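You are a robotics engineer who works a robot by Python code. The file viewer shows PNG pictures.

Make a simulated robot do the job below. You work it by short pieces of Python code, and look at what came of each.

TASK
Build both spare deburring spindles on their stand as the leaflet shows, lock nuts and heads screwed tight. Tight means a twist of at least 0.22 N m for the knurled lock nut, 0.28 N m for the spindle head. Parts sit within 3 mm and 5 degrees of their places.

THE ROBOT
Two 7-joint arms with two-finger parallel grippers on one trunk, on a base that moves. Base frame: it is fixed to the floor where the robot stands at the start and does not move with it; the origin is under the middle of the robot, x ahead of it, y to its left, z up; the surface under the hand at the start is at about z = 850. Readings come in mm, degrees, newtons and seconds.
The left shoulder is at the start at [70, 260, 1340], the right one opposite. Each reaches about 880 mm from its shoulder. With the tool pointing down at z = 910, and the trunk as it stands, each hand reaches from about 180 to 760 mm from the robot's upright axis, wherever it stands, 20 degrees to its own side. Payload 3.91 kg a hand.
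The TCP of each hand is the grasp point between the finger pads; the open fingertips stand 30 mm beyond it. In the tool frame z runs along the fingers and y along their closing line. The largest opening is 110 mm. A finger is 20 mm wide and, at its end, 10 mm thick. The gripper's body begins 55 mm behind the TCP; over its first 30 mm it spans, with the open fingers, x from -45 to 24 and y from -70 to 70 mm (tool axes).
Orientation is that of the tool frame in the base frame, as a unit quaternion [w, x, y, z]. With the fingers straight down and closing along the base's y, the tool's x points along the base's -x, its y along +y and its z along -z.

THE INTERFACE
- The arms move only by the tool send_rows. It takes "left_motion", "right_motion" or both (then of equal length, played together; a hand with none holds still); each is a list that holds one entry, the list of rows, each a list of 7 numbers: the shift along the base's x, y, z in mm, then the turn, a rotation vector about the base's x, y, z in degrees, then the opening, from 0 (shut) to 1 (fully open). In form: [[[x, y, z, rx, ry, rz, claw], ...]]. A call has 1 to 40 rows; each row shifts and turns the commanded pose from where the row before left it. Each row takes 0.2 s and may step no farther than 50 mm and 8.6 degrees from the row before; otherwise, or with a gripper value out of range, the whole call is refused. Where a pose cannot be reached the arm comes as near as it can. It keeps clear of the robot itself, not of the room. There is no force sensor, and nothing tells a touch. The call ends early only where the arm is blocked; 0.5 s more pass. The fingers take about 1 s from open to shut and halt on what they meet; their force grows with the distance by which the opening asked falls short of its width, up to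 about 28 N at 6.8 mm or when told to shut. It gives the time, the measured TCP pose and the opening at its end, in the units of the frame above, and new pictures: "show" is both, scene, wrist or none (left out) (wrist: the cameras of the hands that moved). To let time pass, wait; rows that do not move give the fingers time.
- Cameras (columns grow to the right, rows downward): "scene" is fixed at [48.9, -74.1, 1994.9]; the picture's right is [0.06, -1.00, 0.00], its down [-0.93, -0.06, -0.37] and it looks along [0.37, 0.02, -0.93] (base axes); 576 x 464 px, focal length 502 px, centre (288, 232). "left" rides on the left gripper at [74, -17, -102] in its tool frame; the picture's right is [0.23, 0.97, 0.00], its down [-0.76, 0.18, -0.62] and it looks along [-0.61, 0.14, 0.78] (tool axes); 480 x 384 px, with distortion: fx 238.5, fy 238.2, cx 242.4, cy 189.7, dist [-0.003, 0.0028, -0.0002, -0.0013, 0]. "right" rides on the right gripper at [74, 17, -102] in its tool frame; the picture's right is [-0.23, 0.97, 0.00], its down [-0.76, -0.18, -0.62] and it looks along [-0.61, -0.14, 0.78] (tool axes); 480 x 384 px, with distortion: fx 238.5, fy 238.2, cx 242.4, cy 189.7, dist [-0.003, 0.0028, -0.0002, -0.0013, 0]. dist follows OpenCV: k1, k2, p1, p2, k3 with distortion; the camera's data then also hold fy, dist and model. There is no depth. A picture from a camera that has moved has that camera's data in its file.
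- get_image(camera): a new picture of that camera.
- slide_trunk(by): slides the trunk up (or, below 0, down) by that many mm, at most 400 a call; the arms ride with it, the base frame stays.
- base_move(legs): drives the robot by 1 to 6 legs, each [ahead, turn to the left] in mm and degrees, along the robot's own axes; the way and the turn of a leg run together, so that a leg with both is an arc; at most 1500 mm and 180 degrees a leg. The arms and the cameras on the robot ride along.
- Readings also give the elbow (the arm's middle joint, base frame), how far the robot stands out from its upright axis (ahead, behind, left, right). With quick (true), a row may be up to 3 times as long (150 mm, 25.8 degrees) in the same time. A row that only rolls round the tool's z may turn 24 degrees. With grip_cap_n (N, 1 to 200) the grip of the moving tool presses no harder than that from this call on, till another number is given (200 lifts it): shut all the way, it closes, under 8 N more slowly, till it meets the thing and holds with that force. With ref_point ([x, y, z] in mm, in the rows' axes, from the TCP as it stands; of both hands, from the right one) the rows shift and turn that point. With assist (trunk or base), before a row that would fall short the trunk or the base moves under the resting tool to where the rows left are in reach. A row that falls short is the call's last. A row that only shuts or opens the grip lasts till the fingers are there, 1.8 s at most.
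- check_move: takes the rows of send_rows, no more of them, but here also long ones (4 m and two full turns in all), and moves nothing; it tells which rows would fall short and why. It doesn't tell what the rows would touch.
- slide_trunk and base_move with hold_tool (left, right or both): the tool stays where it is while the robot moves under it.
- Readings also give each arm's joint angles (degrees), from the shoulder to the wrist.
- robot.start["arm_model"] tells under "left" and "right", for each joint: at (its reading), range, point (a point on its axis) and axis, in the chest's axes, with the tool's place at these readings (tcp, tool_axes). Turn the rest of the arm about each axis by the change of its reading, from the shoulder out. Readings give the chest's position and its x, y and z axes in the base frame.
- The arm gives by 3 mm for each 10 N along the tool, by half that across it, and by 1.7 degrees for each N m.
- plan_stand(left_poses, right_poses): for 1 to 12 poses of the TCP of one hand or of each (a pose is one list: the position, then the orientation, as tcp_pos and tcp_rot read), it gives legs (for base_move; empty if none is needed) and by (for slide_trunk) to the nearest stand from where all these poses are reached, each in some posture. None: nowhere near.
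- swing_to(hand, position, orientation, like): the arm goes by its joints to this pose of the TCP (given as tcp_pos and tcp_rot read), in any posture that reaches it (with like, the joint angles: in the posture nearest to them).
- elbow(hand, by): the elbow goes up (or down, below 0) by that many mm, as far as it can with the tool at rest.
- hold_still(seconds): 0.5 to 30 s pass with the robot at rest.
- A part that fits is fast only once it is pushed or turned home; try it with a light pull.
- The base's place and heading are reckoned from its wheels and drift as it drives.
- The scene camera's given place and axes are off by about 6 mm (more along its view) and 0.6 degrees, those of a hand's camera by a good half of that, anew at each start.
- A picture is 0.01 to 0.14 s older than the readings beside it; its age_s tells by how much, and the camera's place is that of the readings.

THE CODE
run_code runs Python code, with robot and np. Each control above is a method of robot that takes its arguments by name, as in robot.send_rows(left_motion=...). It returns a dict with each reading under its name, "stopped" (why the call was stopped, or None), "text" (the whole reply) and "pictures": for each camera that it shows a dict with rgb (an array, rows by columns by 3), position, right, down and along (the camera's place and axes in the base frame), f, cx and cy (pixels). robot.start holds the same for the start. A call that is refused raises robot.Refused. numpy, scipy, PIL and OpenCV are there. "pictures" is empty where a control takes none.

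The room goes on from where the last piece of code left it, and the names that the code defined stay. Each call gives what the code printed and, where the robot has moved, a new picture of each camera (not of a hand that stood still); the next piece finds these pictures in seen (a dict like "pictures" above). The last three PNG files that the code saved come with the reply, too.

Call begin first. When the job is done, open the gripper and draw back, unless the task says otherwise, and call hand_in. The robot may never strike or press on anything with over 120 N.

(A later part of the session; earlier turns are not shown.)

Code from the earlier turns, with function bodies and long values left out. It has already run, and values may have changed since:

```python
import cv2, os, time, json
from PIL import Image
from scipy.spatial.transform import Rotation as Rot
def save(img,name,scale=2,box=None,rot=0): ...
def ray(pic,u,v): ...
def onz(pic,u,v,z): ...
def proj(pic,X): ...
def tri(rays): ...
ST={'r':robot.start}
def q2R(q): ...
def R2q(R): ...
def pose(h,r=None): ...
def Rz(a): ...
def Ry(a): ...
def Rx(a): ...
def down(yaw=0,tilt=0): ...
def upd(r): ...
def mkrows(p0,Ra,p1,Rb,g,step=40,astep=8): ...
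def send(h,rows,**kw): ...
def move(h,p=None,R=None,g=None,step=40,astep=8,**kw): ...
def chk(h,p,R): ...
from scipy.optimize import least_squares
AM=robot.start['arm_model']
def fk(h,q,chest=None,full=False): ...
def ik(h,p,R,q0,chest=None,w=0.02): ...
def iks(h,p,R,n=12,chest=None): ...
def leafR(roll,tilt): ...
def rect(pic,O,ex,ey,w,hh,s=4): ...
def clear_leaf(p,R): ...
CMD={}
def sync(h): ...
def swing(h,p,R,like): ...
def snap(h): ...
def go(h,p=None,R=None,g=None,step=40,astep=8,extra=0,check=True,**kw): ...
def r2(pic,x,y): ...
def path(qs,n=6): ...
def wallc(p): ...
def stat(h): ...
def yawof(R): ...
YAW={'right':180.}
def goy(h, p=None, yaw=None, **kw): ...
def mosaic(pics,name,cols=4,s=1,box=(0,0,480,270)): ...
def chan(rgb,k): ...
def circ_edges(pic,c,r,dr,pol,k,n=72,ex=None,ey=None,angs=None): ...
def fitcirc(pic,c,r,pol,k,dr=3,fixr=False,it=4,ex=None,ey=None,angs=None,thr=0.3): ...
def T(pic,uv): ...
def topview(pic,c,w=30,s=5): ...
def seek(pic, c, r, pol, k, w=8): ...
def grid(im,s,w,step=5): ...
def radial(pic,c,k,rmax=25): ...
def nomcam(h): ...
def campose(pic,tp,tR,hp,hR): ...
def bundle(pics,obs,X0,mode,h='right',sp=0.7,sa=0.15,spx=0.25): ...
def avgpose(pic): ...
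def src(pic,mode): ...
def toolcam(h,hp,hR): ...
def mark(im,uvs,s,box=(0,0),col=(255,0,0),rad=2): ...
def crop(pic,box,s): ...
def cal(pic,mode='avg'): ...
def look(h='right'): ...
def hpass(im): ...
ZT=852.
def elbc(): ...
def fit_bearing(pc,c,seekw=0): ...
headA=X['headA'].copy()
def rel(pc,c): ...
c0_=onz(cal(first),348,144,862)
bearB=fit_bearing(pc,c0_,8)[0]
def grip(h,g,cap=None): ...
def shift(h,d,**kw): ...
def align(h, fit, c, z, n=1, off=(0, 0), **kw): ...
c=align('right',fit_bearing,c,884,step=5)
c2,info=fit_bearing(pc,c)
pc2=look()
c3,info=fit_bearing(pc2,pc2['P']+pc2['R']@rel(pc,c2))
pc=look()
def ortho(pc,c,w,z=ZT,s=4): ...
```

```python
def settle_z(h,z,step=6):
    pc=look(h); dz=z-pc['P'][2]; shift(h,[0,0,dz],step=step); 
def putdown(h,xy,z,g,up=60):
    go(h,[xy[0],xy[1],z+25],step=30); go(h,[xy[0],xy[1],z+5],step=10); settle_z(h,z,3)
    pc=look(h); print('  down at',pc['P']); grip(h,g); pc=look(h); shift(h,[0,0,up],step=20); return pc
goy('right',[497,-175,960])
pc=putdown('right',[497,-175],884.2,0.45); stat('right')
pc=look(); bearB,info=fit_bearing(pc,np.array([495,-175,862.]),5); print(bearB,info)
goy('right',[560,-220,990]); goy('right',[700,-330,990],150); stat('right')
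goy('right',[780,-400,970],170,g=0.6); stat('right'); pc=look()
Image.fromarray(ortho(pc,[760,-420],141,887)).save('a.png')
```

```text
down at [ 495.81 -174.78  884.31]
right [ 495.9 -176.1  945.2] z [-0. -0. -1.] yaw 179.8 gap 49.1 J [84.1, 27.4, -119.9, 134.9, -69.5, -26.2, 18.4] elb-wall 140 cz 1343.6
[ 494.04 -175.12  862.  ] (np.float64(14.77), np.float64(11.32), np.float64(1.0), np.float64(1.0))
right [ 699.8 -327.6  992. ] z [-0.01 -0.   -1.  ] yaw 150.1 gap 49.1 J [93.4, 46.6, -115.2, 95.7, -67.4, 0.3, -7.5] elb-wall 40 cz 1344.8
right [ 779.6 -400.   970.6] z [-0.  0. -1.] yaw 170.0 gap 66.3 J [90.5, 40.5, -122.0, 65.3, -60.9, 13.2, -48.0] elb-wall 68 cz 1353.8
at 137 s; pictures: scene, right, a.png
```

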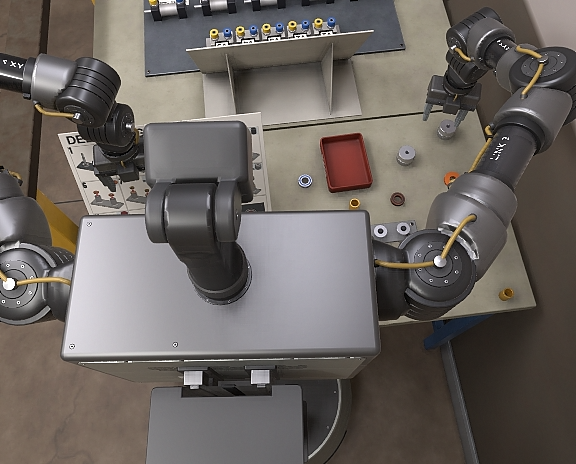

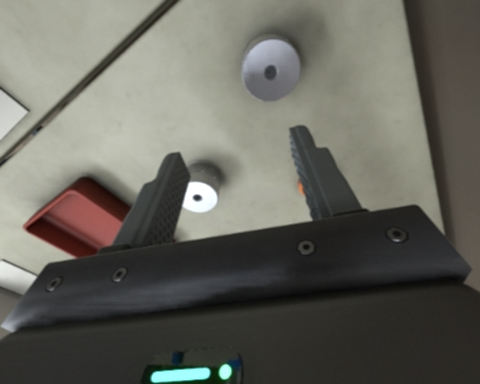

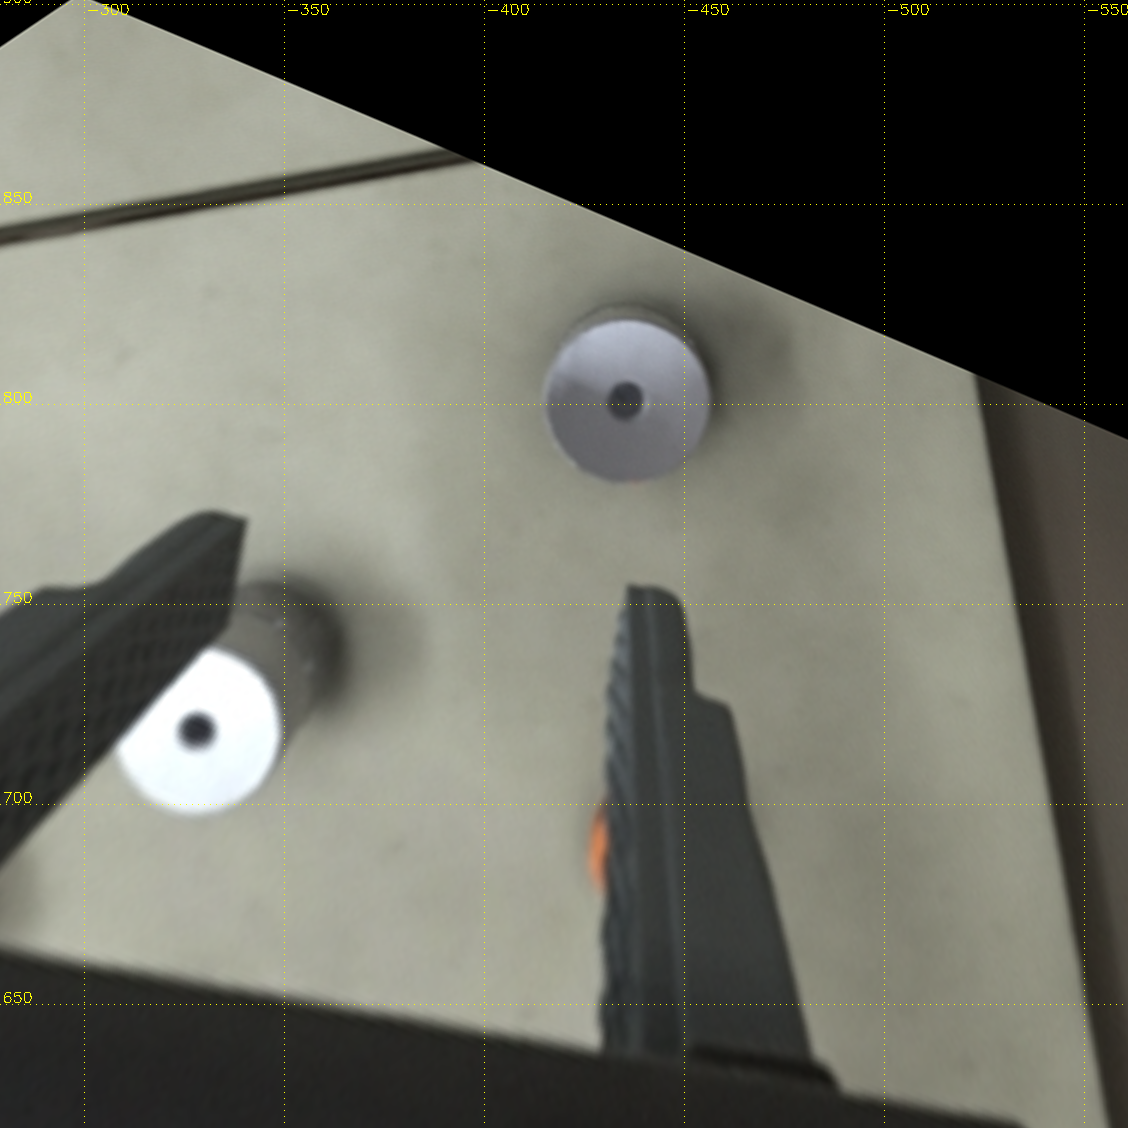

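```python
def fit_head(pc,c,seekw=0):
    if seekw: c,_=seek(pc,c,4.8,1,'gray',w=seekw)
    f=fitcirc(pc,c,20.4,-1,'blue',dr=2.0); f2=fitcirc(pc,f['c'],4.8,1,'gray',dr=1.2)
    f3=fitcirc(pc,f['c'],20.4,0,'gray',dr=1.2)
    cs=[x for x in (f,f2,f3) if x is not None]; w=np.array([x['n']**8 for x in cs])
    return sum(wi*x['c'] for wi,x in zip(w,cs))/w.sum(),[round(float(v),2) for x in cs for v in (x['r'],x['n'])]
headB,info=fit_head(pc,np.array([801,-436,887.3]),4); print(headB,info)
goy('right',[headB[0],headB[1],945],190,g=0.56); stat('right')
c=align('right',lambda pc,c:fit_head(pc,c,3),headB,922,step=12); stat('right')
c=align('right',fit_head,c,895,step=8); stat('right')
print(grip('right',0)); pc=look(); zh=pc['P'][2]; print(pc['P'],rel(pc,fit_head(pc,c)[0]))
shift('right',[0,0,70],step=15)
goy('right',[760,-340,970],150); stat('right')
goy('right',[670,-280,970],100); stat('right'); pc=look()
Image.fromarray(ortho(pc,[660,-285],101,ZT,5)).save('a.png')
```

```text
[ 800.87 -435.39  887.3 ] [20.68, 0.88, 4.51, 1.0, 20.2, 0.86]
right [ 799.8 -434.   944.7] z [ 0. -0. -1.] yaw -169.9 gap 62.0 J [87.8, 36.6, -127.9, 51.5, -56.4, 21.5, -73.8] elb-wall 85 cz 1346.8
  part [ 801.03 -436.12  887.3 ] shift [  1.22  -1.44 -23.35] [20.68  0.88  4.65  0.94 20.09  0.75]
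right [ 801.4 -436.2  921.1] z [ 0. -0. -1.] yaw -170.0 gap 62.0 J [84.4, 34.7, -128.4, 47.0, -54.2, 22.9, -74.5] elb-wall 97 cz 1346.8
  part [ 801.71 -436.82  887.3 ] shift [ -0.01  -0.4  -26.36] [20.42  0.86  4.65  0.86 20.3   0.62]
right [ 801.5 -436.7  894.4] z [ 0. -0. -1.] yaw -169.9 gap 62.0 J [79.5, 32.7, -125.3, 40.4, -54.2, 23.1, -77.8] elb-wall 107 cz 1346.9
42.0
[ 801.41 -436.69  894.73] [ 0.01 -0.03  7.43]
right [ 758.1 -339.2  971.1] z [-0. -0. -1.] yaw 150.0 gap 42.0 J [86.0, 41.4, -107.0, 75.6, -70.3, 1.8, -20.8] elb-wall 68 cz 1346.9
right [ 669.8 -279.2  970.2] z [-0.01 -0.   -1.  ] yaw 99.8 gap 42.0 J [84.8, 44.5, -106.3, 101.9, -71.3, -7.3, 50.8] elb-wall 53 cz 1350.8
at 147 s; pictures: scene, right, a.png
```

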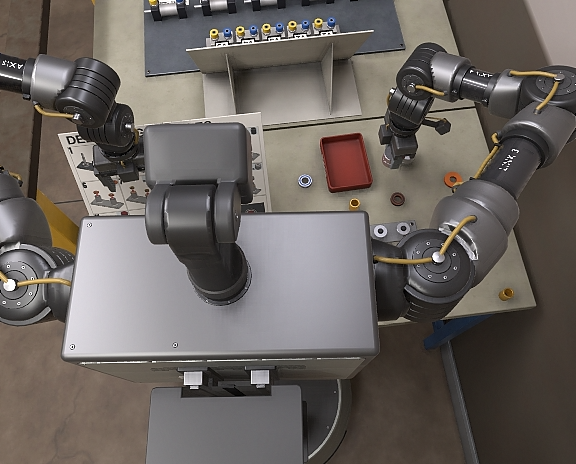

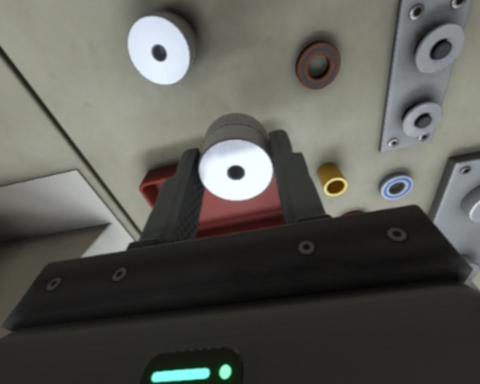

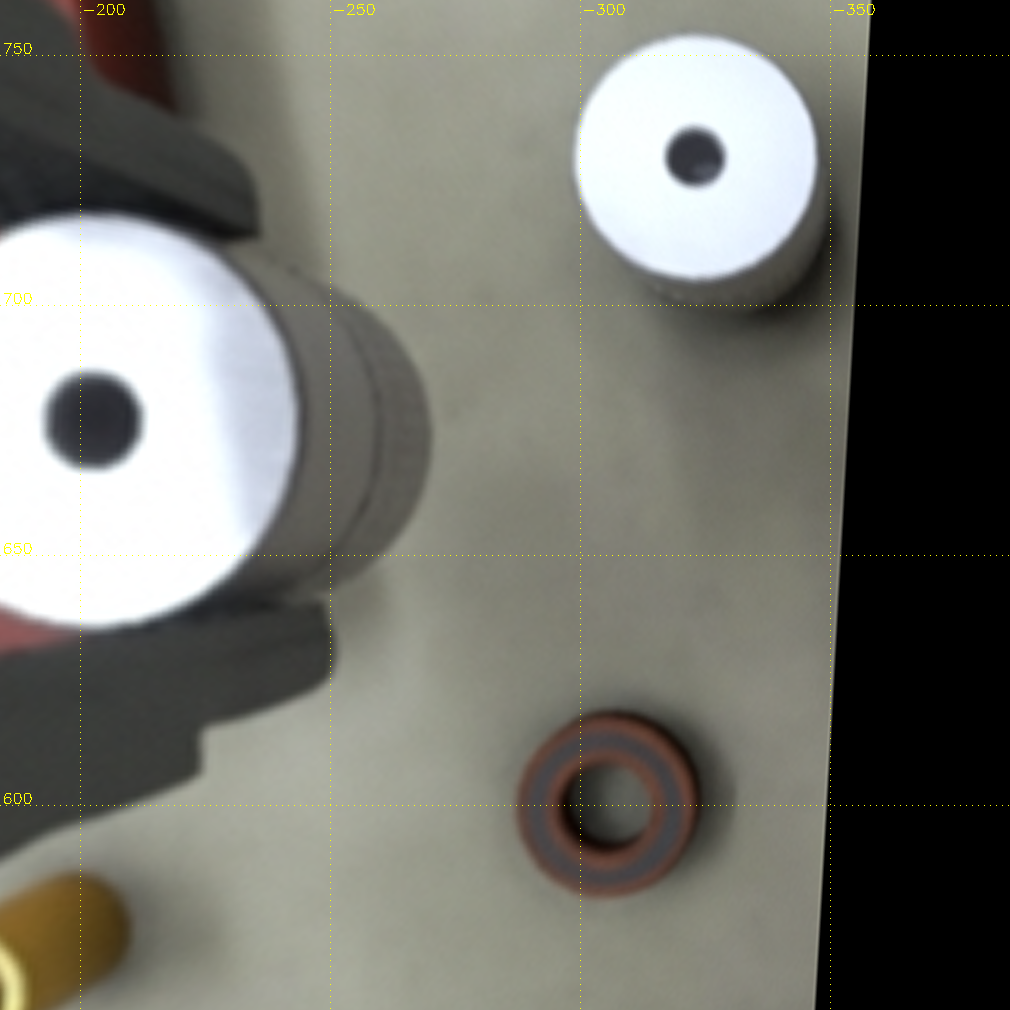

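```python
goy('right',[662,-280,950])
pc=putdown('right',[662,-280],zh-0.2,0.53,up=50); stat('right')
pc=look(); headB,info=fit_head(pc,np.array([661,-280,887.3]),3); print(headB,info)
goy('right',[719,-329,945],50,g=0.56); stat('right')
c=align('right',lambda pc,c:fit_head(pc,c,3),headA,922,step=12); stat('right')
c=align('right',fit_head,c,895,step=8); stat('right')
print(grip('right',0)); pc=look(); zh=pc['P'][2]; print(pc['P'],rel(pc,fit_head(pc,c)[0]))
shift('right',[0,0,80],step=15)
goy('right',[640,-230,1060],150); stat('right')
```

```text
down at [ 661.02 -279.61  894.76]
right [ 661.4 -280.3  944.7] z [ 0.  0. -1.] yaw 100.0 gap 58.2 J [80.6, 44.8, -105.3, 101.5, -69.6, -10.8, 49.7] elb-wall 46 cz 1351.6
[ 661.26 -279.52  887.3 ] [20.87, 0.92, 4.78, 1.0, 20.42, 1.0]
right [ 719.3 -329.2  945.6] z [-0.01  0.01 -1.  ] yaw 49.7 gap 61.0 J [77.9, 45.2, -98.4, 83.9, -72.2, -6.2, 82.6] elb-wall 51 cz 1351.6
  part [ 718.83 -329.03  887.27] shift [  0.1    0.25 -23.06] [20.46  0.97  4.85  1.   20.17  0.93]
right [ 718.3 -328.7  923.2] z [-0.  0. -1.] yaw 50.1 gap 61.0 J [75.6, 44.3, -98.7, 81.9, -69.8, -7.3, 81.2] elb-wall 53 cz 1351.6
  part [ 719.16 -329.43  887.27] shift [  1.5   -0.81 -28.6 ] [20.41  0.79  4.93  1.   20.03  0.76]
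right [ 718.6 -329.6  895.5] z [-0.01  0.01 -1.  ] yaw 50.1 gap 61.0 J [73.3, 43.3, -98.8, 78.9, -67.6, -7.7, 79.0] elb-wall 61 cz 1343.4
41.6
[ 718.95 -329.93  894.72] [-0.27  0.18  7.45]
right [ 639.4 -228.9 1062.6] z [ 0. -0. -1.] yaw 149.7 gap 41.6 J [99.3, 39.9, -112.4, 116.8, -72.1, -1.0, 19.6] elb-wall 75 cz 1363.3
at 162 s; pictures: scene, right
```

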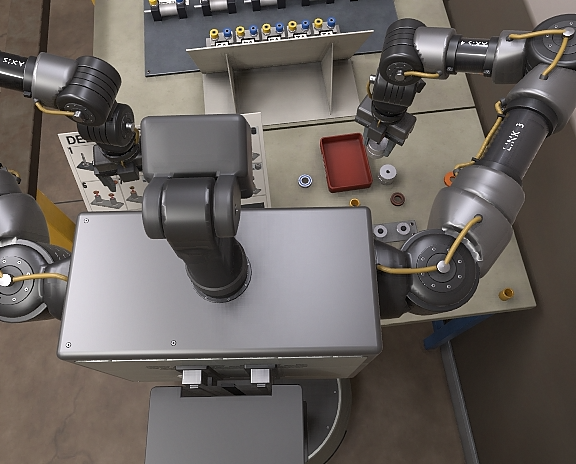

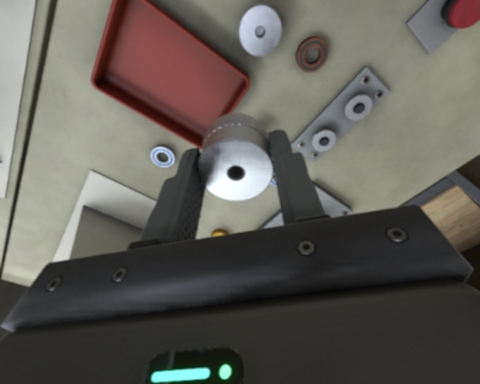

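```python
def fk0(h,q):
    m=AM[h]; R=np.eye(3); t=np.zeros(3); pts=[]
    for i in range(7):
        a=np.array(m['axis'][i]); a=a/np.linalg.norm(a); p=np.array(m['point'][i])
        pts.append(R@p+t); Ri=Rot.from_rotvec(a*np.radians(q[i]-m['at'][i])).as_matrix()
        t=t+R@(p-Ri@p); R=R@Ri
    return R@np.array(m['tcp'])+t,R@np.array(m['tool_axes']).T,pts
def ikJ3(h,p,R,stand,j3,q0=None):
    A=Rz(stand[2]); c=np.array([stand[0],stand[1],stand[3]]); pl=A.T@(np.array(p,float)-c); Rl=A.T@R
    rg=np.array(AM[h]['range']).astype(float); rg[6]=[-400,400]; idx=[0,1,3,4,5,6]
    q=np.array([90,30,j3,100,-60,0,0.]) if q0 is None else np.array(q0,float)
    def f(x):
        q[idx]=x; a,B,_=fk0(h,q); return np.r_[a-pl,3*Rot.from_matrix(B@Rl.T).as_rotvec(degrees=True)]
    s=least_squares(f,q[idx].copy(),bounds=(rg[idx,0],rg[idx,1])); e=np.linalg.norm(f(s.x))
    return q.copy(),e,c+A@fk0(h,q)[2][3]
TG={'spB':(360,-553,900),'spBup':(360,-553,960),'bearC':(455,-478,884),'bearCup':(455,-478,950),'capB':(555,-505,910),'capBup':(555,-505,960),'orB':(663,-448,884),'headB':(661,-280,895),'spot':(440,-300,950),'shR':(385,-160,1050),'shL':(358,-22,1050),'shLlow':(358,-22,930)}
for stand in [(40,5,4,1340),(40,100,4,1340),(80,100,-10,1340),(60,140,10,1340)]:
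    print(stand)
    for k,p in TG.items():
        s=''
        for j3 in (-110,-125,-145):
            q,e,el=ikJ3('right',p,down(180),stand,j3); s+=' | %s clr %4.0f J2 %3.0f J4 %3.0f J5 %3.0f'%('ok' if e<1 else 'NO',wallc(el)-80,q[1],q[3],q[4])
        print('  %-8s'%k,s)
```

```text
(40, 5, 4, 1340)
  spB       | ok clr  -46 J2  88 J4 106 J5 -51 | ok clr  -46 J2  87 J4 106 J5 -50 | ok clr  -46 J2  86 J4 106 J5 -48
  spBup     | ok clr  -45 J2  93 J4 112 J5 -65 | ok clr  -45 J2  93 J4 112 J5 -66 | ok clr  -44 J2  95 J4 112 J5 -70
  bearC     | ok clr  -25 J2  70 J4 100 J5 -55 | ok clr  -23 J2  68 J4 100 J5 -50 | ok clr  -14 J2  64 J4 101 J5 -40
  bearCup   | ok clr  -34 J2  74 J4 107 J5 -66 | ok clr  -32 J2  73 J4 108 J5 -61 | ok clr  -25 J2  69 J4 109 J5 -52
  capB      | ok clr    0 J2  61 J4  78 J5 -60 | ok clr    5 J2  59 J4  79 J5 -53 | ok clr   17 J2  54 J4  81 J5 -41
  capBup    | ok clr   -8 J2  63 J4  83 J5 -67 | ok clr   -4 J2  61 J4  84 J5 -60 | ok clr    8 J2  57 J4  86 J5 -48
  orB       | ok clr  100 J2  37 J4  43 J5 -62 | ok clr  100 J2  37 J4  48 J5 -53 | ok clr  107 J2  34 J4  54 J5 -37
  headB     | ok clr  147 J2  29 J4  62 J5 -63 | ok clr  155 J2  27 J4  65 J5 -54 | ok clr  178 J2  22 J4  69 J5 -38
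  spot      | ok clr   28 J2  53 J4 124 J5 -71 | ok clr   38 J2  50 J4 125 J5 -61 | ok clr   68 J2  42 J4 125 J5 -45
  shR       | ok clr  169 J2  25 J4 144 J5 -74 | ok clr  195 J2  20 J4 143 J5 -59 | ok clr  260 J2   9 J4 142 J5 -35
  shL       | ok clr  337 J2  -1 J4 133 J5 -67 | ok clr  379 J2  -8 J4 133 J5 -45 | NO clr  472 J2 -23 J4 133 J5 -13
  shLlow    | ok clr  318 J2   2 J4 120 J5 -79 | ok clr  353 J2  -4 J4 121 J5 -60 | ok clr  438 J2 -19 J4 122 J5 -31
(40, 100, 4, 1340)
  spB       | ok clr   48 J2  89 J4  88 J5 -49 | ok clr   48 J2  89 J4  88 J5 -49 | ok clr   48 J2  89 J4  89 J5 -48
  spBup     | ok clr   49 J2  95 J4  93 J5 -64 | ok clr   50 J2  96 J4  93 J5 -67 | ok clr   54 J2  99 J4  92 J5 -74
  bearC     | ok clr   60 J2  75 J4  86 J5 -53 | ok clr   61 J2  74 J4  87 J5 -48 | ok clr   66 J2  70 J4  88 J5 -40
  bearCup   | ok clr   53 J2  80 J4  93 J5 -64 | ok clr   53 J2  79 J4  93 J5 -60 | ok clr   56 J2  76 J4  94 J5 -54
  capB      | ok clr   92 J2  61 J4  59 J5 -60 | ok clr   94 J2  60 J4  61 J5 -53 | ok clr  100 J2  57 J4  65 J5 -41
  capBup    | ok clr   82 J2  65 J4  64 J5 -67 | ok clr   84 J2  63 J4  66 J5 -60 | ok clr   91 J2  60 J4  70 J5 -49
  orB       | NO clr  211 J2  34 J4  16 J5 -62 | NO clr  217 J2  33 J4  17 J5 -56 | ok clr  197 J2  35 J4  31 J5 -38
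  headB     | ok clr  200 J2  36 J4  57 J5 -62 | ok clr  205 J2  34 J4  60 J5 -53 | ok clr  221 J2  30 J4  65 J5 -38
  spot      | ok clr   75 J2  67 J4 119 J5 -68 | ok clr   79 J2  65 J4 119 J5 -61 | ok clr   93 J2  59 J4 120 J5 -49
  shR       | NO clr  150 J2  46 J4 144 J5 -76 | NO clr  165 J2  42 J4 144 J5 -65 | NO clr  206 J2  34 J4 144 J5 -47
  shL       | NO clr  330 J2  14 J4 144 J5 -72 | NO clr  365 J2   8 J4 144 J5 -54 | ok clr  442 J2  -4 J4 143 J5 -28
  shLlow    | ok clr  312 J2  17 J4 131 J5 -81 | ok clr  341 J2  12 J4 131 J5 -64 | ok clr  412 J2  -0 J4 131 J5 -39
(80, 100, -10, 1340)
  spB       | ok clr   40 J2  74 J4  87 J5 -56 | ok clr   39 J2  72 J4  88 J5 -51 | ok clr   39 J2  69 J4  89 J5 -42
  spBup     | ok clr   39 J2  78 J4  93 J5 -66 | ok clr   38 J2  77 J4  93 J5 -62 | ok clr   38 J2  73 J4  95 J5 -54
  bearC     | ok clr   57 J2  59 J4  83 J5 -58 | ok clr   58 J2  56 J4  84 J5 -50 | ok clr   66 J2  51 J4  86 J5 -38
  bearCup   | ok clr   48 J2  62 J4  90 J5 -66 | ok clr   50 J2  60 J4  91 J5 -59 | ok clr   58 J2  55 J4  93 J5 -46
  capB      | ok clr   97 J2  43 J4  53 J5 -63 | ok clr   98 J2  42 J4  56 J5 -54 | ok clr  105 J2  39 J4  61 J5 -40
  capBup    | ok clr   85 J2  46 J4  59 J5 -68 | ok clr   88 J2  45 J4  62 J5 -60 | ok clr   97 J2  41 J4  67 J5 -45
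  orB       | NO clr  211 J2  19 J4  15 J5 -62 | NO clr  215 J2  18 J4  16 J5 -56 | NO clr  221 J2  16 J4  16 J5 -44
  headB     | ok clr  223 J2  17 J4  45 J5 -65 | ok clr  224 J2  15 J4  50 J5 -56 | ok clr  236 J2  12 J4  57 J5 -39
  spot      | ok clr   76 J2  50 J4 115 J5 -69 | ok clr   83 J2  46 J4 116 J5 -59 | ok clr  107 J2  39 J4 117 J5 -43
  shR       | ok clr  157 J2  29 J4 142 J5 -74 | ok clr  180 J2  24 J4 141 J5 -60 | ok clr  239 J2  14 J4 141 J5 -37
  shL       | ok clr  324 J2  -0 J4 139 J5 -68 | ok clr  371 J2  -7 J4 139 J5 -46 | ok clr  478 J2 -22 J4 138 J5 -14
  shLlow    | ok clr  302 J2   4 J4 126 J5 -82 | ok clr  333 J2  -2 J4 126 J5 -62 | ok clr  418 J2 -17 J4 127 J5 -34
(60, 140, 10, 1340)
  spB       | ok clr   90 J2  97 J4  84 J5 -38 | ok clr   91 J2  99 J4  83 J5 -44 | NO clr  103 J2 108 J4  77 J5 -66
  spBup     | ok clr   96 J2 105 J4  88 J5 -59 | ok clr  107 J2 112 J4  83 J5 -81 | NO clr   97 J2 104 J4  69 J5 -84
  bearC     | ok clr   94 J2  87 J4  85 J5 -47 | ok clr   94 J2  86 J4  85 J5 -45 | ok clr   95 J2  85 J4  86 J5 -42
  bearCup   | ok clr   90 J2  93 J4  91 J5 -62 | ok clr   90 J2  93 J4  91 J5 -63 | ok clr   91 J2  95 J4  90 J5 -67
  capB      | ok clr  116 J2  74 J4  60 J5 -57 | ok clr  117 J2  73 J4  62 J5 -51 | ok clr  121 J2  70 J4  64 J5 -42
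  capBup    | ok clr  108 J2  77 J4  64 J5 -65 | ok clr  109 J2  76 J4  66 J5 -61 | ok clr  112 J2  74 J4  68 J5 -53
  orB       | NO clr  225 J2  45 J4  16 J5 -62 | ok clr  201 J2  49 J4  32 J5 -51 | ok clr  194 J2  50 J4  42 J5 -35
  headB     | ok clr  190 J2  53 J4  69 J5 -60 | ok clr  196 J2  51 J4  71 J5 -52 | ok clr  213 J2  46 J4  74 J5 -38
  spot      | ok clr   97 J2  84 J4 122 J5 -65 | ok clr   97 J2  83 J4 122 J5 -62 | ok clr  100 J2  81 J4 122 J5 -58
  shR       | NO clr  136 J2  67 J4 144 J5 -78 | NO clr  143 J2  64 J4 144 J5 -70 | NO clr  162 J2  58 J4 144 J5 -58
  shL       | NO clr  326 J2  27 J4 144 J5 -73 | NO clr  355 J2  22 J4 144 J5 -58 | NO clr  420 J2  11 J4 144 J5 -36
  shLlow    | NO clr  318 J2  29 J4 142 J5 -84 | ok clr  355 J2  22 J4 142 J5 -72 | ok clr  413 J2  12 J4 141 J5 -47
at 162 s; pictures: none, as the robot has not moved
```

```python
def best(h,p,stand,R=None):
    out=None
    rg=np.array(AM[h]['range'])[:6]
    for j3 in (-100,-115,-130,-140):
        q,e,el=ikJ3(h,p,down(180) if R is None else R,stand,j3)
        m=np.minimum(q[:6]-rg[:,0],rg[:,1]-q[:6]).min() if e<1 else -e
        if out is None or m>out[0]: out=(m,wallc(el)-80,q)
    return out
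TR={'spB':(360,-553,940),'capB':(555,-505,950),'orB':(663,-448,884),'headB':(661,-280,895),'bearA':(640,-77,884),'nutA':(462,-10,884),'shR':(385,-160,1075),'shL':(358,-22,1075),'shLlow':(358,-22,930),'housB':(325,102,920)}
TL={'bearD':(250,335,884),'bearDup':(250,335,940),'nutB':(335,330,940),'grB':(362,268,960),'housB':(325,102,980),'shL':(358,-22,1060),'shLlow':(358,-22,930),'shR':(385,-160,1060),'shRlow':(385,-160,930),'spot':(470,-70,910)}
for st in [(20,90,-10),(50,90,-10),(20,90,0),(50,90,0),(0,100,-20),(40,100,-20)]:
    cz=1400
    print(st,'leg %.0f'%(np.hypot(232-st[0],397-st[1])-284-25))
    print('   R',' '.join('%s %.0f/%.0f'%(k,*best('right',p,(*st,cz if p[0]<600 else 1280))[:2]) for k,p in TR.items()))
    print('   L',' '.join('%s %.0f'%(k,best('left',p,(*st,cz))[0]) for k,p in TL.items()))
```

```text
(20, 90, -10) leg 64
   R spB 31/48 capB 7/166 orB -29/227 headB 7/309 bearA 12/387 nutA 22/335 shR 17/198 shL 20/313 shLlow 17/333 housB 8/428
   L bearD 13 bearDup 2 nutB 11 grB 13 housB 17 shL 9 shLlow 11 shR -20 shRlow -23 spot 7
(50, 90, -10) leg 48
   R spB 31/38 capB 24/127 orB -13/217 headB 17/241 bearA 17/344 nutA 21/320 shR 12/192 shL 14/319 shLlow 17/332 housB 7/429
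   L bearD 11 bearDup -5 nutB 7 grB 8 housB 13 shL 6 shLlow 10 shR -23 shRlow -23 spot 8
(20, 90, 0) leg 64
   R spB 32/42 capB 26/116 orB -6/218 headB 17/220 bearA 18/319 nutA 23/318 shR 8/182 shL 10/362 shLlow 17/336 housB 11/437
   L bearD 17 bearDup 6 nutB 17 grB 17 housB 11 shL 2 shLlow 2 shR -58 shRlow -57 spot -18
(50, 90, 0) leg 48
   R spB 34/36 capB 28/87 orB 17/172 headB 19/183 bearA 19/290 nutA 22/309 shR 3/204 shL 6/421 shLlow 17/340 housB 8/443
   L bearD 14 bearDup 3 nutB 13 grB 15 housB 9 shL 1 shLlow 1 shR -60 shRlow -56 spot -14
(0, 100, -20) leg 68
   R spB 27/91 capB -33/218 orB -68/252 headB -39/327 bearA -29/419 nutA 11/377 shR 18/198 shL 17/318 shLlow 17/314 housB 1/431
   L bearD 12 bearDup 0 nutB 8 grB 9 housB 16 shL 19 shLlow 17 shR 4 shRlow 3 spot 17
(40, 100, -20) leg 45
   R spB 28/69 capB -14/204 orB -46/240 headB -17/318 bearA -7/412 nutA 13/349 shR 18/182 shL 16/314 shLlow 14/302 housB 2/424
   L bearD 10 bearDup -9 nutB 4 grB 4 housB 12 shL 15 shLlow 14 shR 3 shRlow 2 spot 17
at 162 s; pictures: none, as the robot has not moved
```

```python
goy('right',[600,-180,1110],180); stat('right')
upd(robot.slide_trunk(by=55)); print(ST['r']['chest position'],ST['r']['robot x, y, heading'])
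upd(robot.base_move(legs=[[-250,0]])); x,y,hd=ST['r']['robot x, y, heading']; print(x,y,hd)
a=np.degrees(np.arctan2(90-y,50-x)); dist=np.hypot(90-y,50-x); print(a,dist)
upd(robot.base_move(legs=[[0,float(a-hd)],[float(dist),0]])); x,y,hd=ST['r']['robot x, y, heading']; print(x,y,hd)
upd(robot.base_move(legs=[[0,float(-hd)]])); print(ST['r']['text'])
sync('left'); sync('right')
```

```text
right [ 598.7 -177.5 1111. ] z [ 0.  0. -1.] yaw -179.9 gap 41.6 J [108.1, 32.9, -112.0, 127.7, -71.4, 4.8, 6.7] elb-wall 110 cz 1358.5
[162.2, 12.0, 1410.6] [160.2, 12.7, 4.0]
-93.2 -6.4 3.9
33.94782314998054 172.62444786298377
52.1 94.2 34.5
clock: 173.4
left_tcp_pos: [425.1, 316.9, 1144.0]
left_tcp_rot: [-0.002, 0.997, 0.083, -0.001]
left_finger_gap: 109.8
left_joint angles: [105.7, 33.8, -112.9, 138.8, -71.2, -1.6, 22.4]
left_elbow: [448.5, 537.7, 1492.3]
right_tcp_pos: [472.4, -132.3, 1165.6]
right_tcp_rot: [0.001, 0.999, -0.043, 0.0]
right_finger_gap: 41.6
right_joint angles: [108.5, 32.9, -112.2, 127.6, -71.3, 5.1, 6.6]
right_elbow: [433.3, -354.6, 1508.0]
trunk travel left (down, up): [-921.0, 19.0]
robot x, y, heading: [49.8, 92.1, -0.7]
stands out: [525.0, 284.0, 523.0, 516.0]
chest position: [51.7, 93.7, 1411.2]
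chest axes: [[0.9999, -0.0135, -0.0006], [0.0135, 0.9999, -0.0006], [0.0006, 0.0006, 1.0]]
at 173 s; pictures: scene, right, left
```

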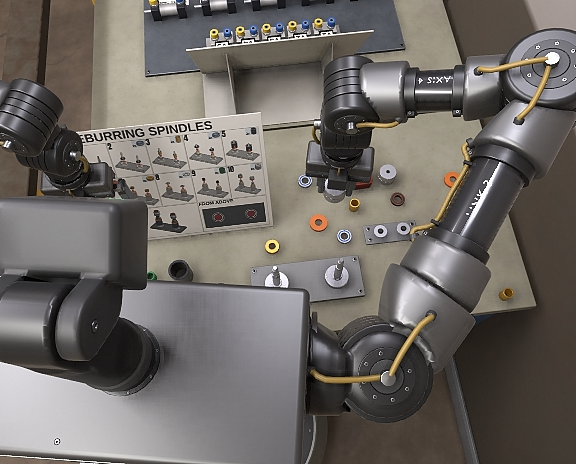

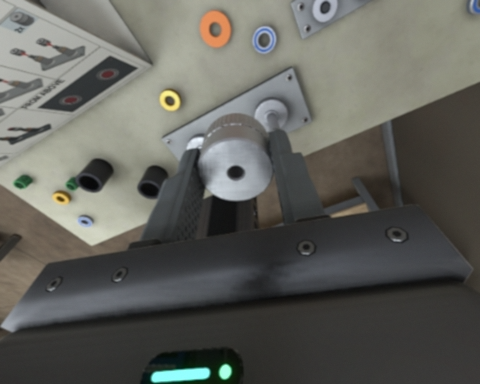

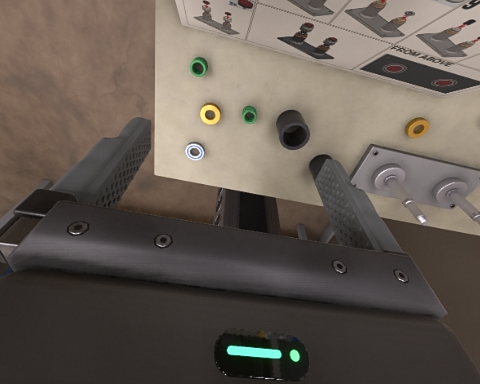

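```python
YAW['right']=175.
goy('right',[450,-330,1080],180); stat('right')
goy('right',[430,-330,990],180); stat('right'); pc=look()
Image.fromarray(ortho(pc,[430,-340],141)).save('a.png')
```

```text
right [ 447.7 -329.5 1080.1] z [-0.  0. -1.] yaw -179.9 gap 41.6 J [100.7, 63.1, -120.8, 119.6, -69.0, -6.0, -36.9] elb-wall 61 cz 1412.9
right [ 428.8 -330.2  992.2] z [ 0.  0. -1.] yaw -179.9 gap 41.6 J [85.1, 61.9, -120.5, 113.9, -58.3, -15.6, -42.7] elb-wall 65 cz 1414.8
at 176 s; pictures: scene, right, a.png
```

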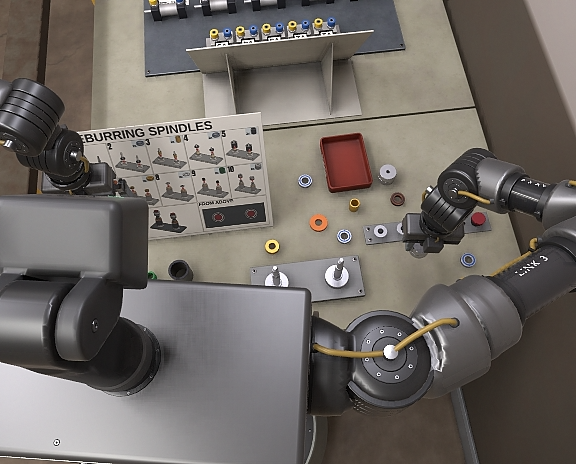

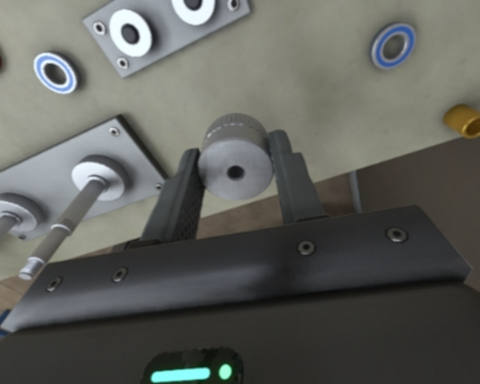

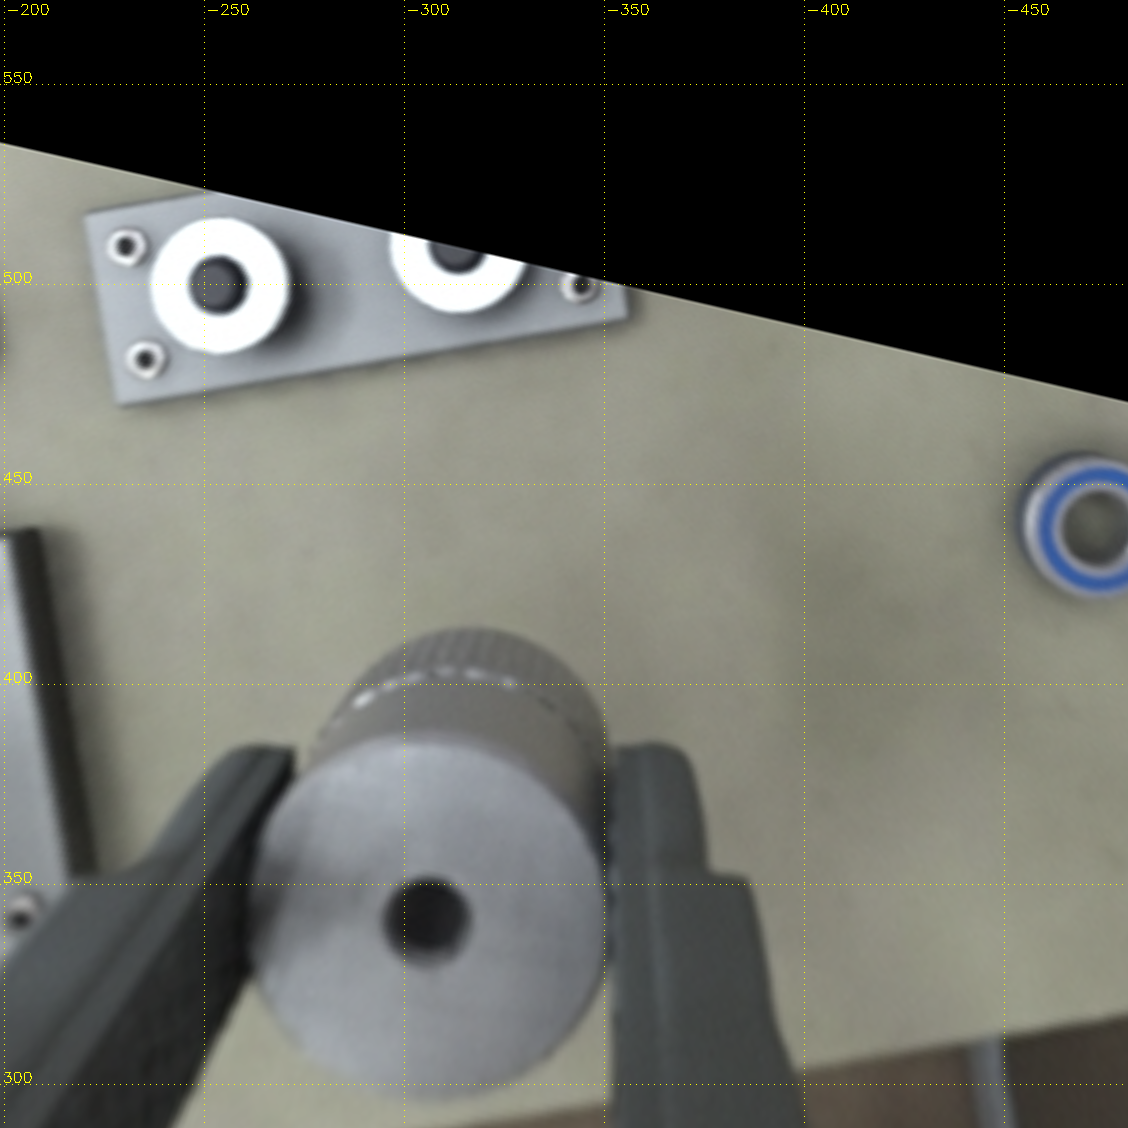

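```python
pc=putdown('right',[420,-340],zh-0.2,0.56,up=50); stat('right')
pc=look(); headA,info=fit_head(pc,np.array([420,-340,887.3]),3); print(headA,info)
goy('right',[430,-320,1050],g=1)
SH=[]
for p,y in [([400,-160,1050],180),([385,-160,1045],270),([385,-160,1045],90),([385,-160,1045],10)]:
    goy('right',p,y); SH.append(look()); stat('right')
mosaic(SH,'a.png',2,2.5,(100,0,380,230))
```

```text
down at [ 420.63 -340.86  895.46]
right [ 421.4 -340.7  945.5] z [ 0.  0. -1.] yaw -179.9 gap 61.5 J [77.7, 61.2, -121.0, 108.2, -51.0, -17.7, -48.4] elb-wall 67 cz 1417.1
[ 420.51 -341.12  887.3 ] [20.64, 0.96, 4.73, 1.0, 20.22, 1.0]
right [ 400.6 -158.8 1049.1] z [ 0.  0. -1.] yaw -179.9 gap 109.9 J [90.4, 36.8, -116.0, 135.3, -70.9, -18.0, 4.5] elb-wall 159 cz 1405.7
right [ 385.5 -158.7 1046.8] z [-0. -0. -1.] yaw -89.9 gap 109.9 J [87.5, 36.5, -117.0, 136.0, -70.8, -21.4, -84.5] elb-wall 160 cz 1419.2
right [ 386.5 -161.6 1045.9] z [ 0.    0.01 -1.  ] yaw 90.0 gap 109.9 J [92.8, 36.2, -119.4, 138.6, -68.9, -19.0, 97.5] elb-wall 163 cz 1397.5
Traceback (most recent call last):
  File "code42", line 7, in <module>
    goy('right',p,y); SH.append(look()); stat('right')
    ~~~^^^^^^^^^^^^^
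  File "code22", line 10, in goy
    r=go(h,p0+(p-p0)*i/n,down(y0+(y1-y0)*i/n),**kw); YAW[h]=y0+(y1-y0)*i/n
  File "code12", line 11, in go
    if 'every row is in reach' not in t: raise RuntimeError(t)
                                         ^^^^^^^^^^^^^^^^^^^^^
RuntimeError: right hand would fall short: row 10 (row 10: joint 3, 7 at its end (1 is at the shoulder); short by 0.0 mm and 3.0 degrees; the last pose is in reach with the trunk moved by -400.0 mm; with assist the robot looks for a place from which the rows are in reach)
at 194 s; pictures: scene, right
```

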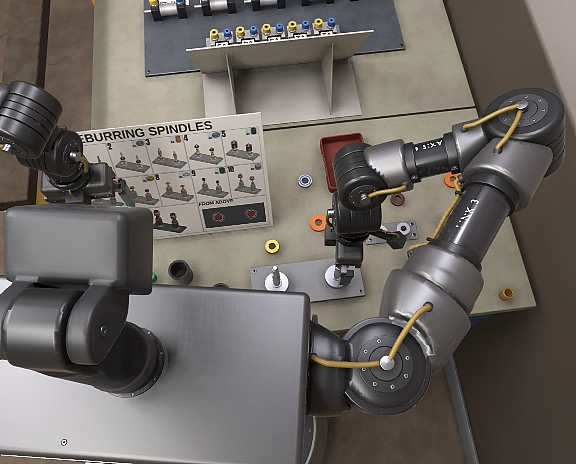

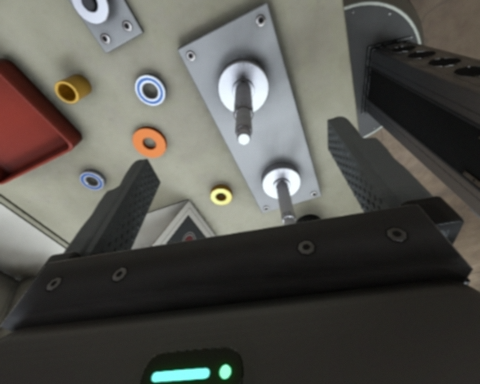

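```python
for p,y in [([385,-160,1010],90),([385,-160,1010],180),([385,-160,1010],270),([385,-160,1040],180),([440,-160,1040],180),([450,-160,990],180),([440,-160,960],180)]:
    goy('right',p,y); SH.append(look()); stat('right')
goy('right',[440,-160,1040])
mosaic(SH[:6],'a.png',3,2.5,(150,30,340,230))
mosaic(SH[6:],'b.png',2,3,(130,30,350,250))
```

```text
right [ 386.1 -160.4 1012.9] z [ 0.  0. -1.] yaw 90.2 gap 109.9 J [87.4, 36.1, -120.1, 134.1, -67.4, -23.1, 92.9] elb-wall 162 cz 1397.5
right [ 386.4 -158.8 1012. ] z [-0.  0. -1.] yaw -179.5 gap 109.9 J [86.6, 36.3, -119.3, 134.1, -68.2, -23.3, 2.8] elb-wall 162 cz 1397.0
right [ 386.3 -158.7 1011.6] z [-0. -0. -1.] yaw -89.8 gap 109.9 J [85.7, 36.3, -118.3, 133.7, -69.2, -23.3, -86.9] elb-wall 161 cz 1399.1
right [ 386.8 -161.1 1039.8] z [ 0.  0. -1.] yaw -179.9 gap 109.9 J [91.9, 36.6, -118.3, 138.4, -69.8, -19.0, 7.3] elb-wall 162 cz 1393.6
right [ 439.9 -160.4 1041. ] z [-0.  0. -1.] yaw -179.9 gap 109.9 J [92.6, 37.1, -115.7, 127.7, -69.0, -12.8, -3.2] elb-wall 156 cz 1393.6
right [ 449.7 -159.6  991.3] z [-0.  0. -1.] yaw -179.8 gap 109.9 J [85.0, 36.0, -117.4, 118.9, -64.4, -17.7, -11.1] elb-wall 162 cz 1401.4
right [ 440.9 -161.1  959.3] z [-0.  0. -1.] yaw -179.9 gap 109.9 J [80.8, 35.9, -118.3, 116.9, -62.1, -21.3, -13.4] elb-wall 166 cz 1400.6
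at 206 s; pictures: scene, right, a.png, b.png
```

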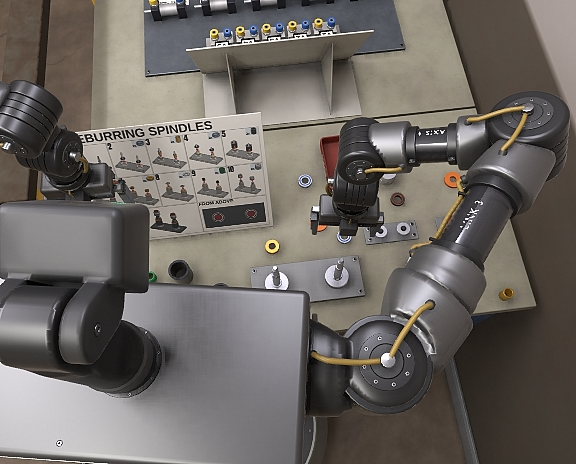

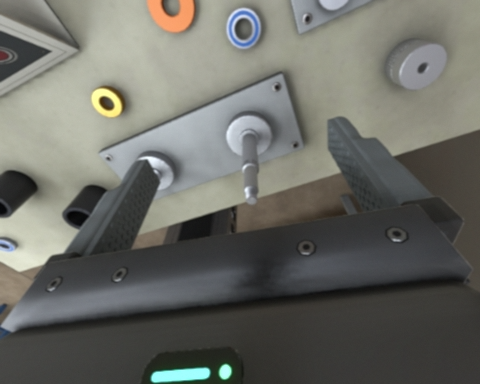

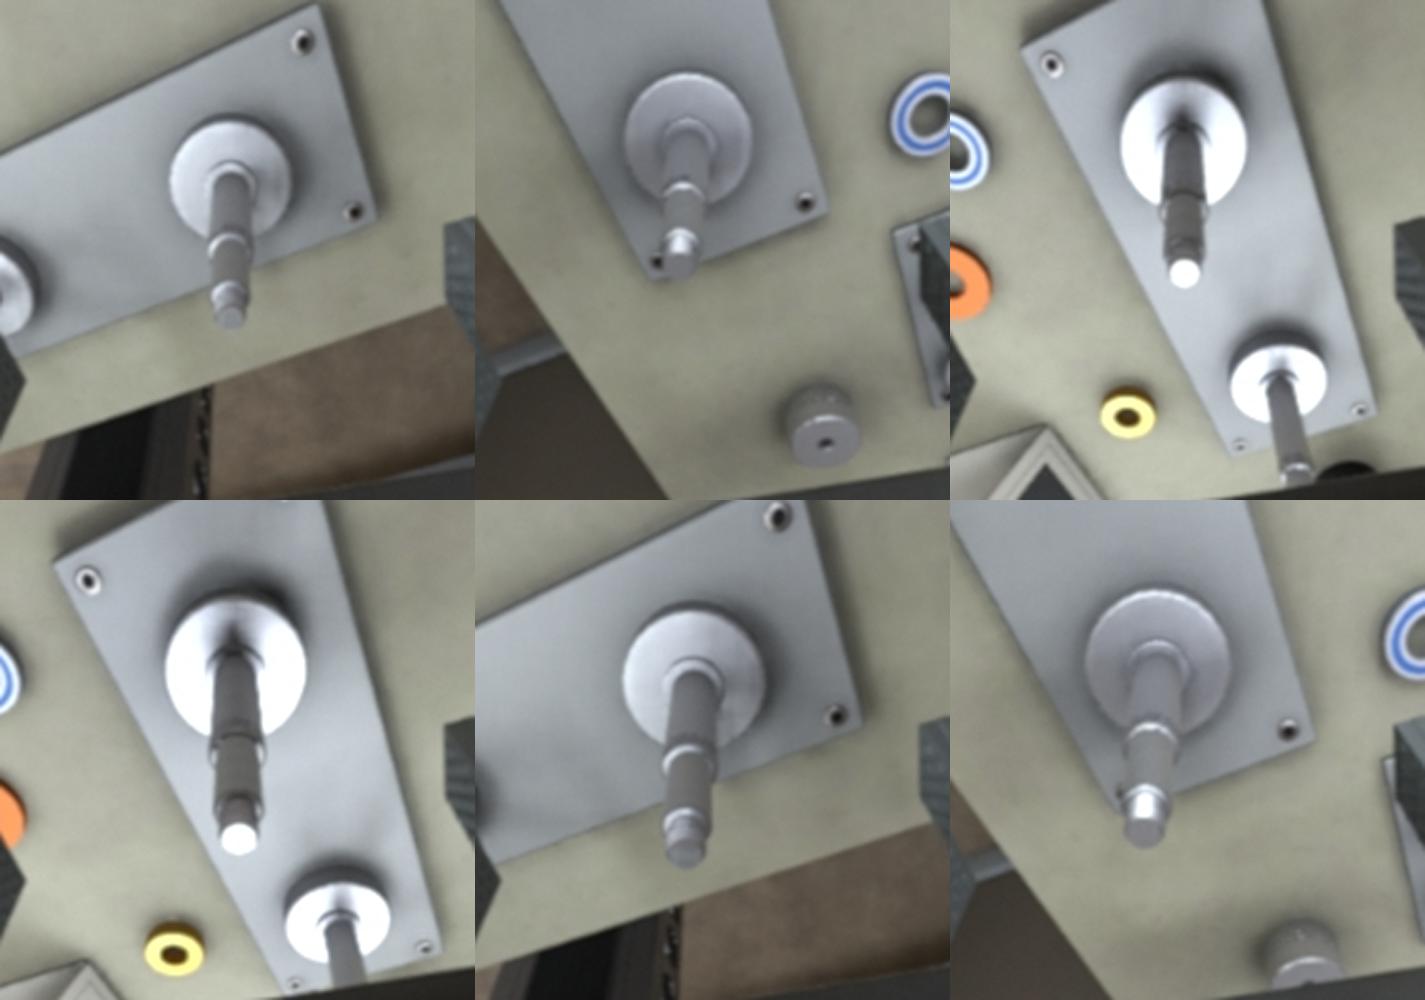

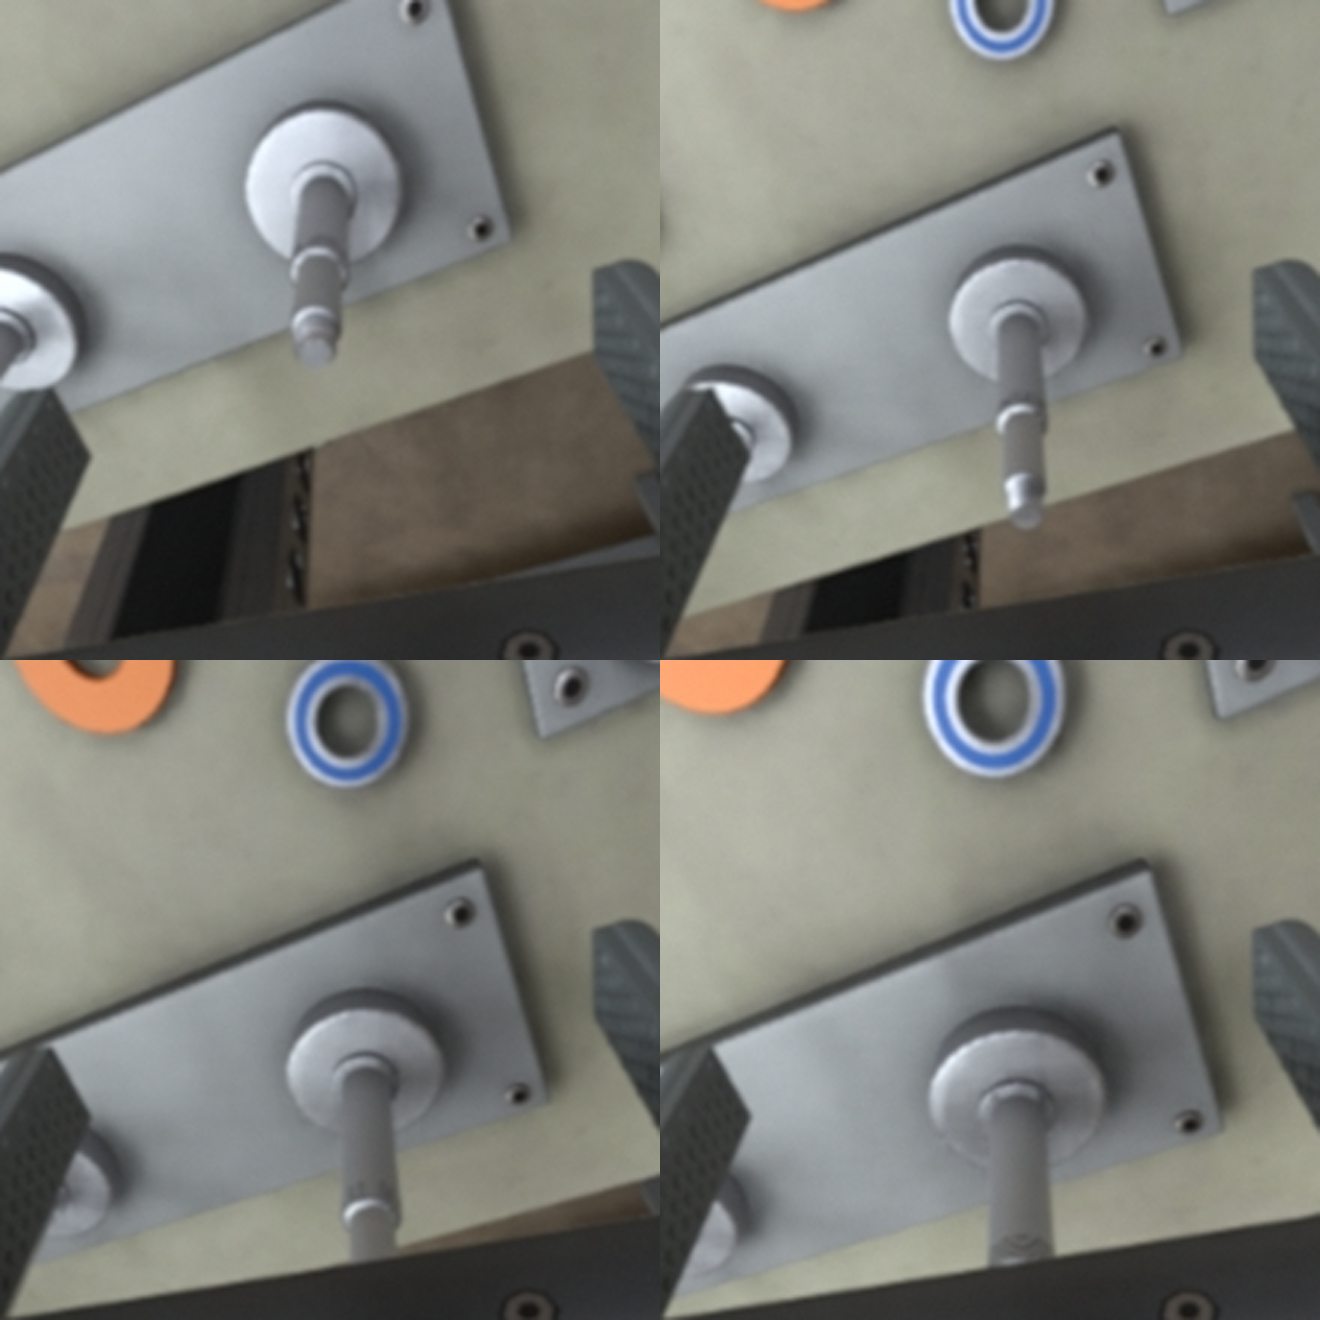

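```python
def px(x,y,i,cols=3,s=2.5,box=(150,30,340,230)):
    w=(box[2]-box[0])*s; h=(box[3]-box[1])*s
    return (x-(i%cols)*w+0.5)/s-0.5+box[0],(y-(i//cols)*h+0.5)/s-0.5+box[1]
tip,e=tri([ray(SH[i],*px(x,y,i)) for i,(x,y) in enumerate([(230,315),(681,263),(1184,273),(239,838),(686,851),(1144,832)])]); print('tip',tip,e)
scr1,e=tri([ray(SH[i],*px(x,y,i)) for i,x,y in [(0,303,42),(1,805,203),(2,1051,65),(3,88,581),(4,777,515),(5,1288,730)]]); print('scr1',scr1,e)
scr2,e=tri([ray(SH[i],*px(x,y,i)) for i,x,y in [(0,354,212),(4,836,717),(1,657,262)]]+[ray(SH[9],*px(1188,1124,3,2,3,(130,30,350,250)))]); print('scr2',scr2,e)
def sideview(pc,c,z0,z1,w=30,s=6):
    d=np.array(c[:2])-pc['position'][:2]; d=np.r_[d/np.linalg.norm(d),0]; ex=np.cross(d,[0,0,1.])
    im=rect(pc,np.array([c[0],c[1],z1])-ex*w,ex,np.array([0,0,-1.]),2*w,z1-z0,s).copy()
    for z in range(int(np.ceil(z0/10)*10),int(z1),10):
        r=int((z1-z)*s); im[min(r,im.shape[0]-1),:12]=(255,255,0); im[min(r,im.shape[0]-1),-12:]=(255,255,0); cv2.putText(im,str(z),(14,r+4),0,0.4,(255,255,0),1)
    im[::5,int(w*s)]=(255,0,0)
    for t in range(-w,w,5): im[:8 if t%10 else 16,int((t+w)*s)]=(255,255,0)
    return im
mosaic([sideview(SH[i],tip,850,1010) for i in (3,4,7,9)],'a.png',4)
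for i,pc in enumerate(SH):
    f=fitcirc(pc,[tip[0],tip[1],881],26,-1,'gray',dr=3); print(i,f['c'],'%.2f %.2f'%(f['r'],f['n']))
```

```text
tip [ 382.27 -157.55  994.95] [1.1921418817834752, 0.3853087145356944, 0.0725820513655841, 0.9558732147637209, 0.24406650724101478, 0.4012764095799761]
scr1 [ 428.46 -198.86  867.53] [1.1734045887739657, 0.7208962178085007, 0.040327559692781144, 0.6381377332582051, 0.9098497615709329, 0.37679843450115497]
scr2 [ 351.58 -212.36  866.66] [1.021980916009431, 0.8630492922830497, 1.039045933367213, 0.8447998819448304]
0 [ 383.07 -158.33  881.  ] 26.90 0.82
1 [ 381.89 -157.55  881.  ] 27.04 0.82
2 [ 382.12 -157.53  881.  ] 26.87 0.86
3 [ 381.84 -156.82  881.  ] 26.92 0.85
4 [ 382.01 -156.92  881.  ] 26.92 0.79
5 [ 381.81 -156.97  881.  ] 27.10 0.74
6 [ 382.43 -158.34  881.  ] 26.91 0.83
7 [ 383.28 -158.64  881.  ] 26.87 0.76
8 [ 382.62 -157.71  881.  ] 27.08 0.56
9 [ 383.03 -157.84  881.  ] 27.10 0.53
at 206 s; pictures: a.png
```

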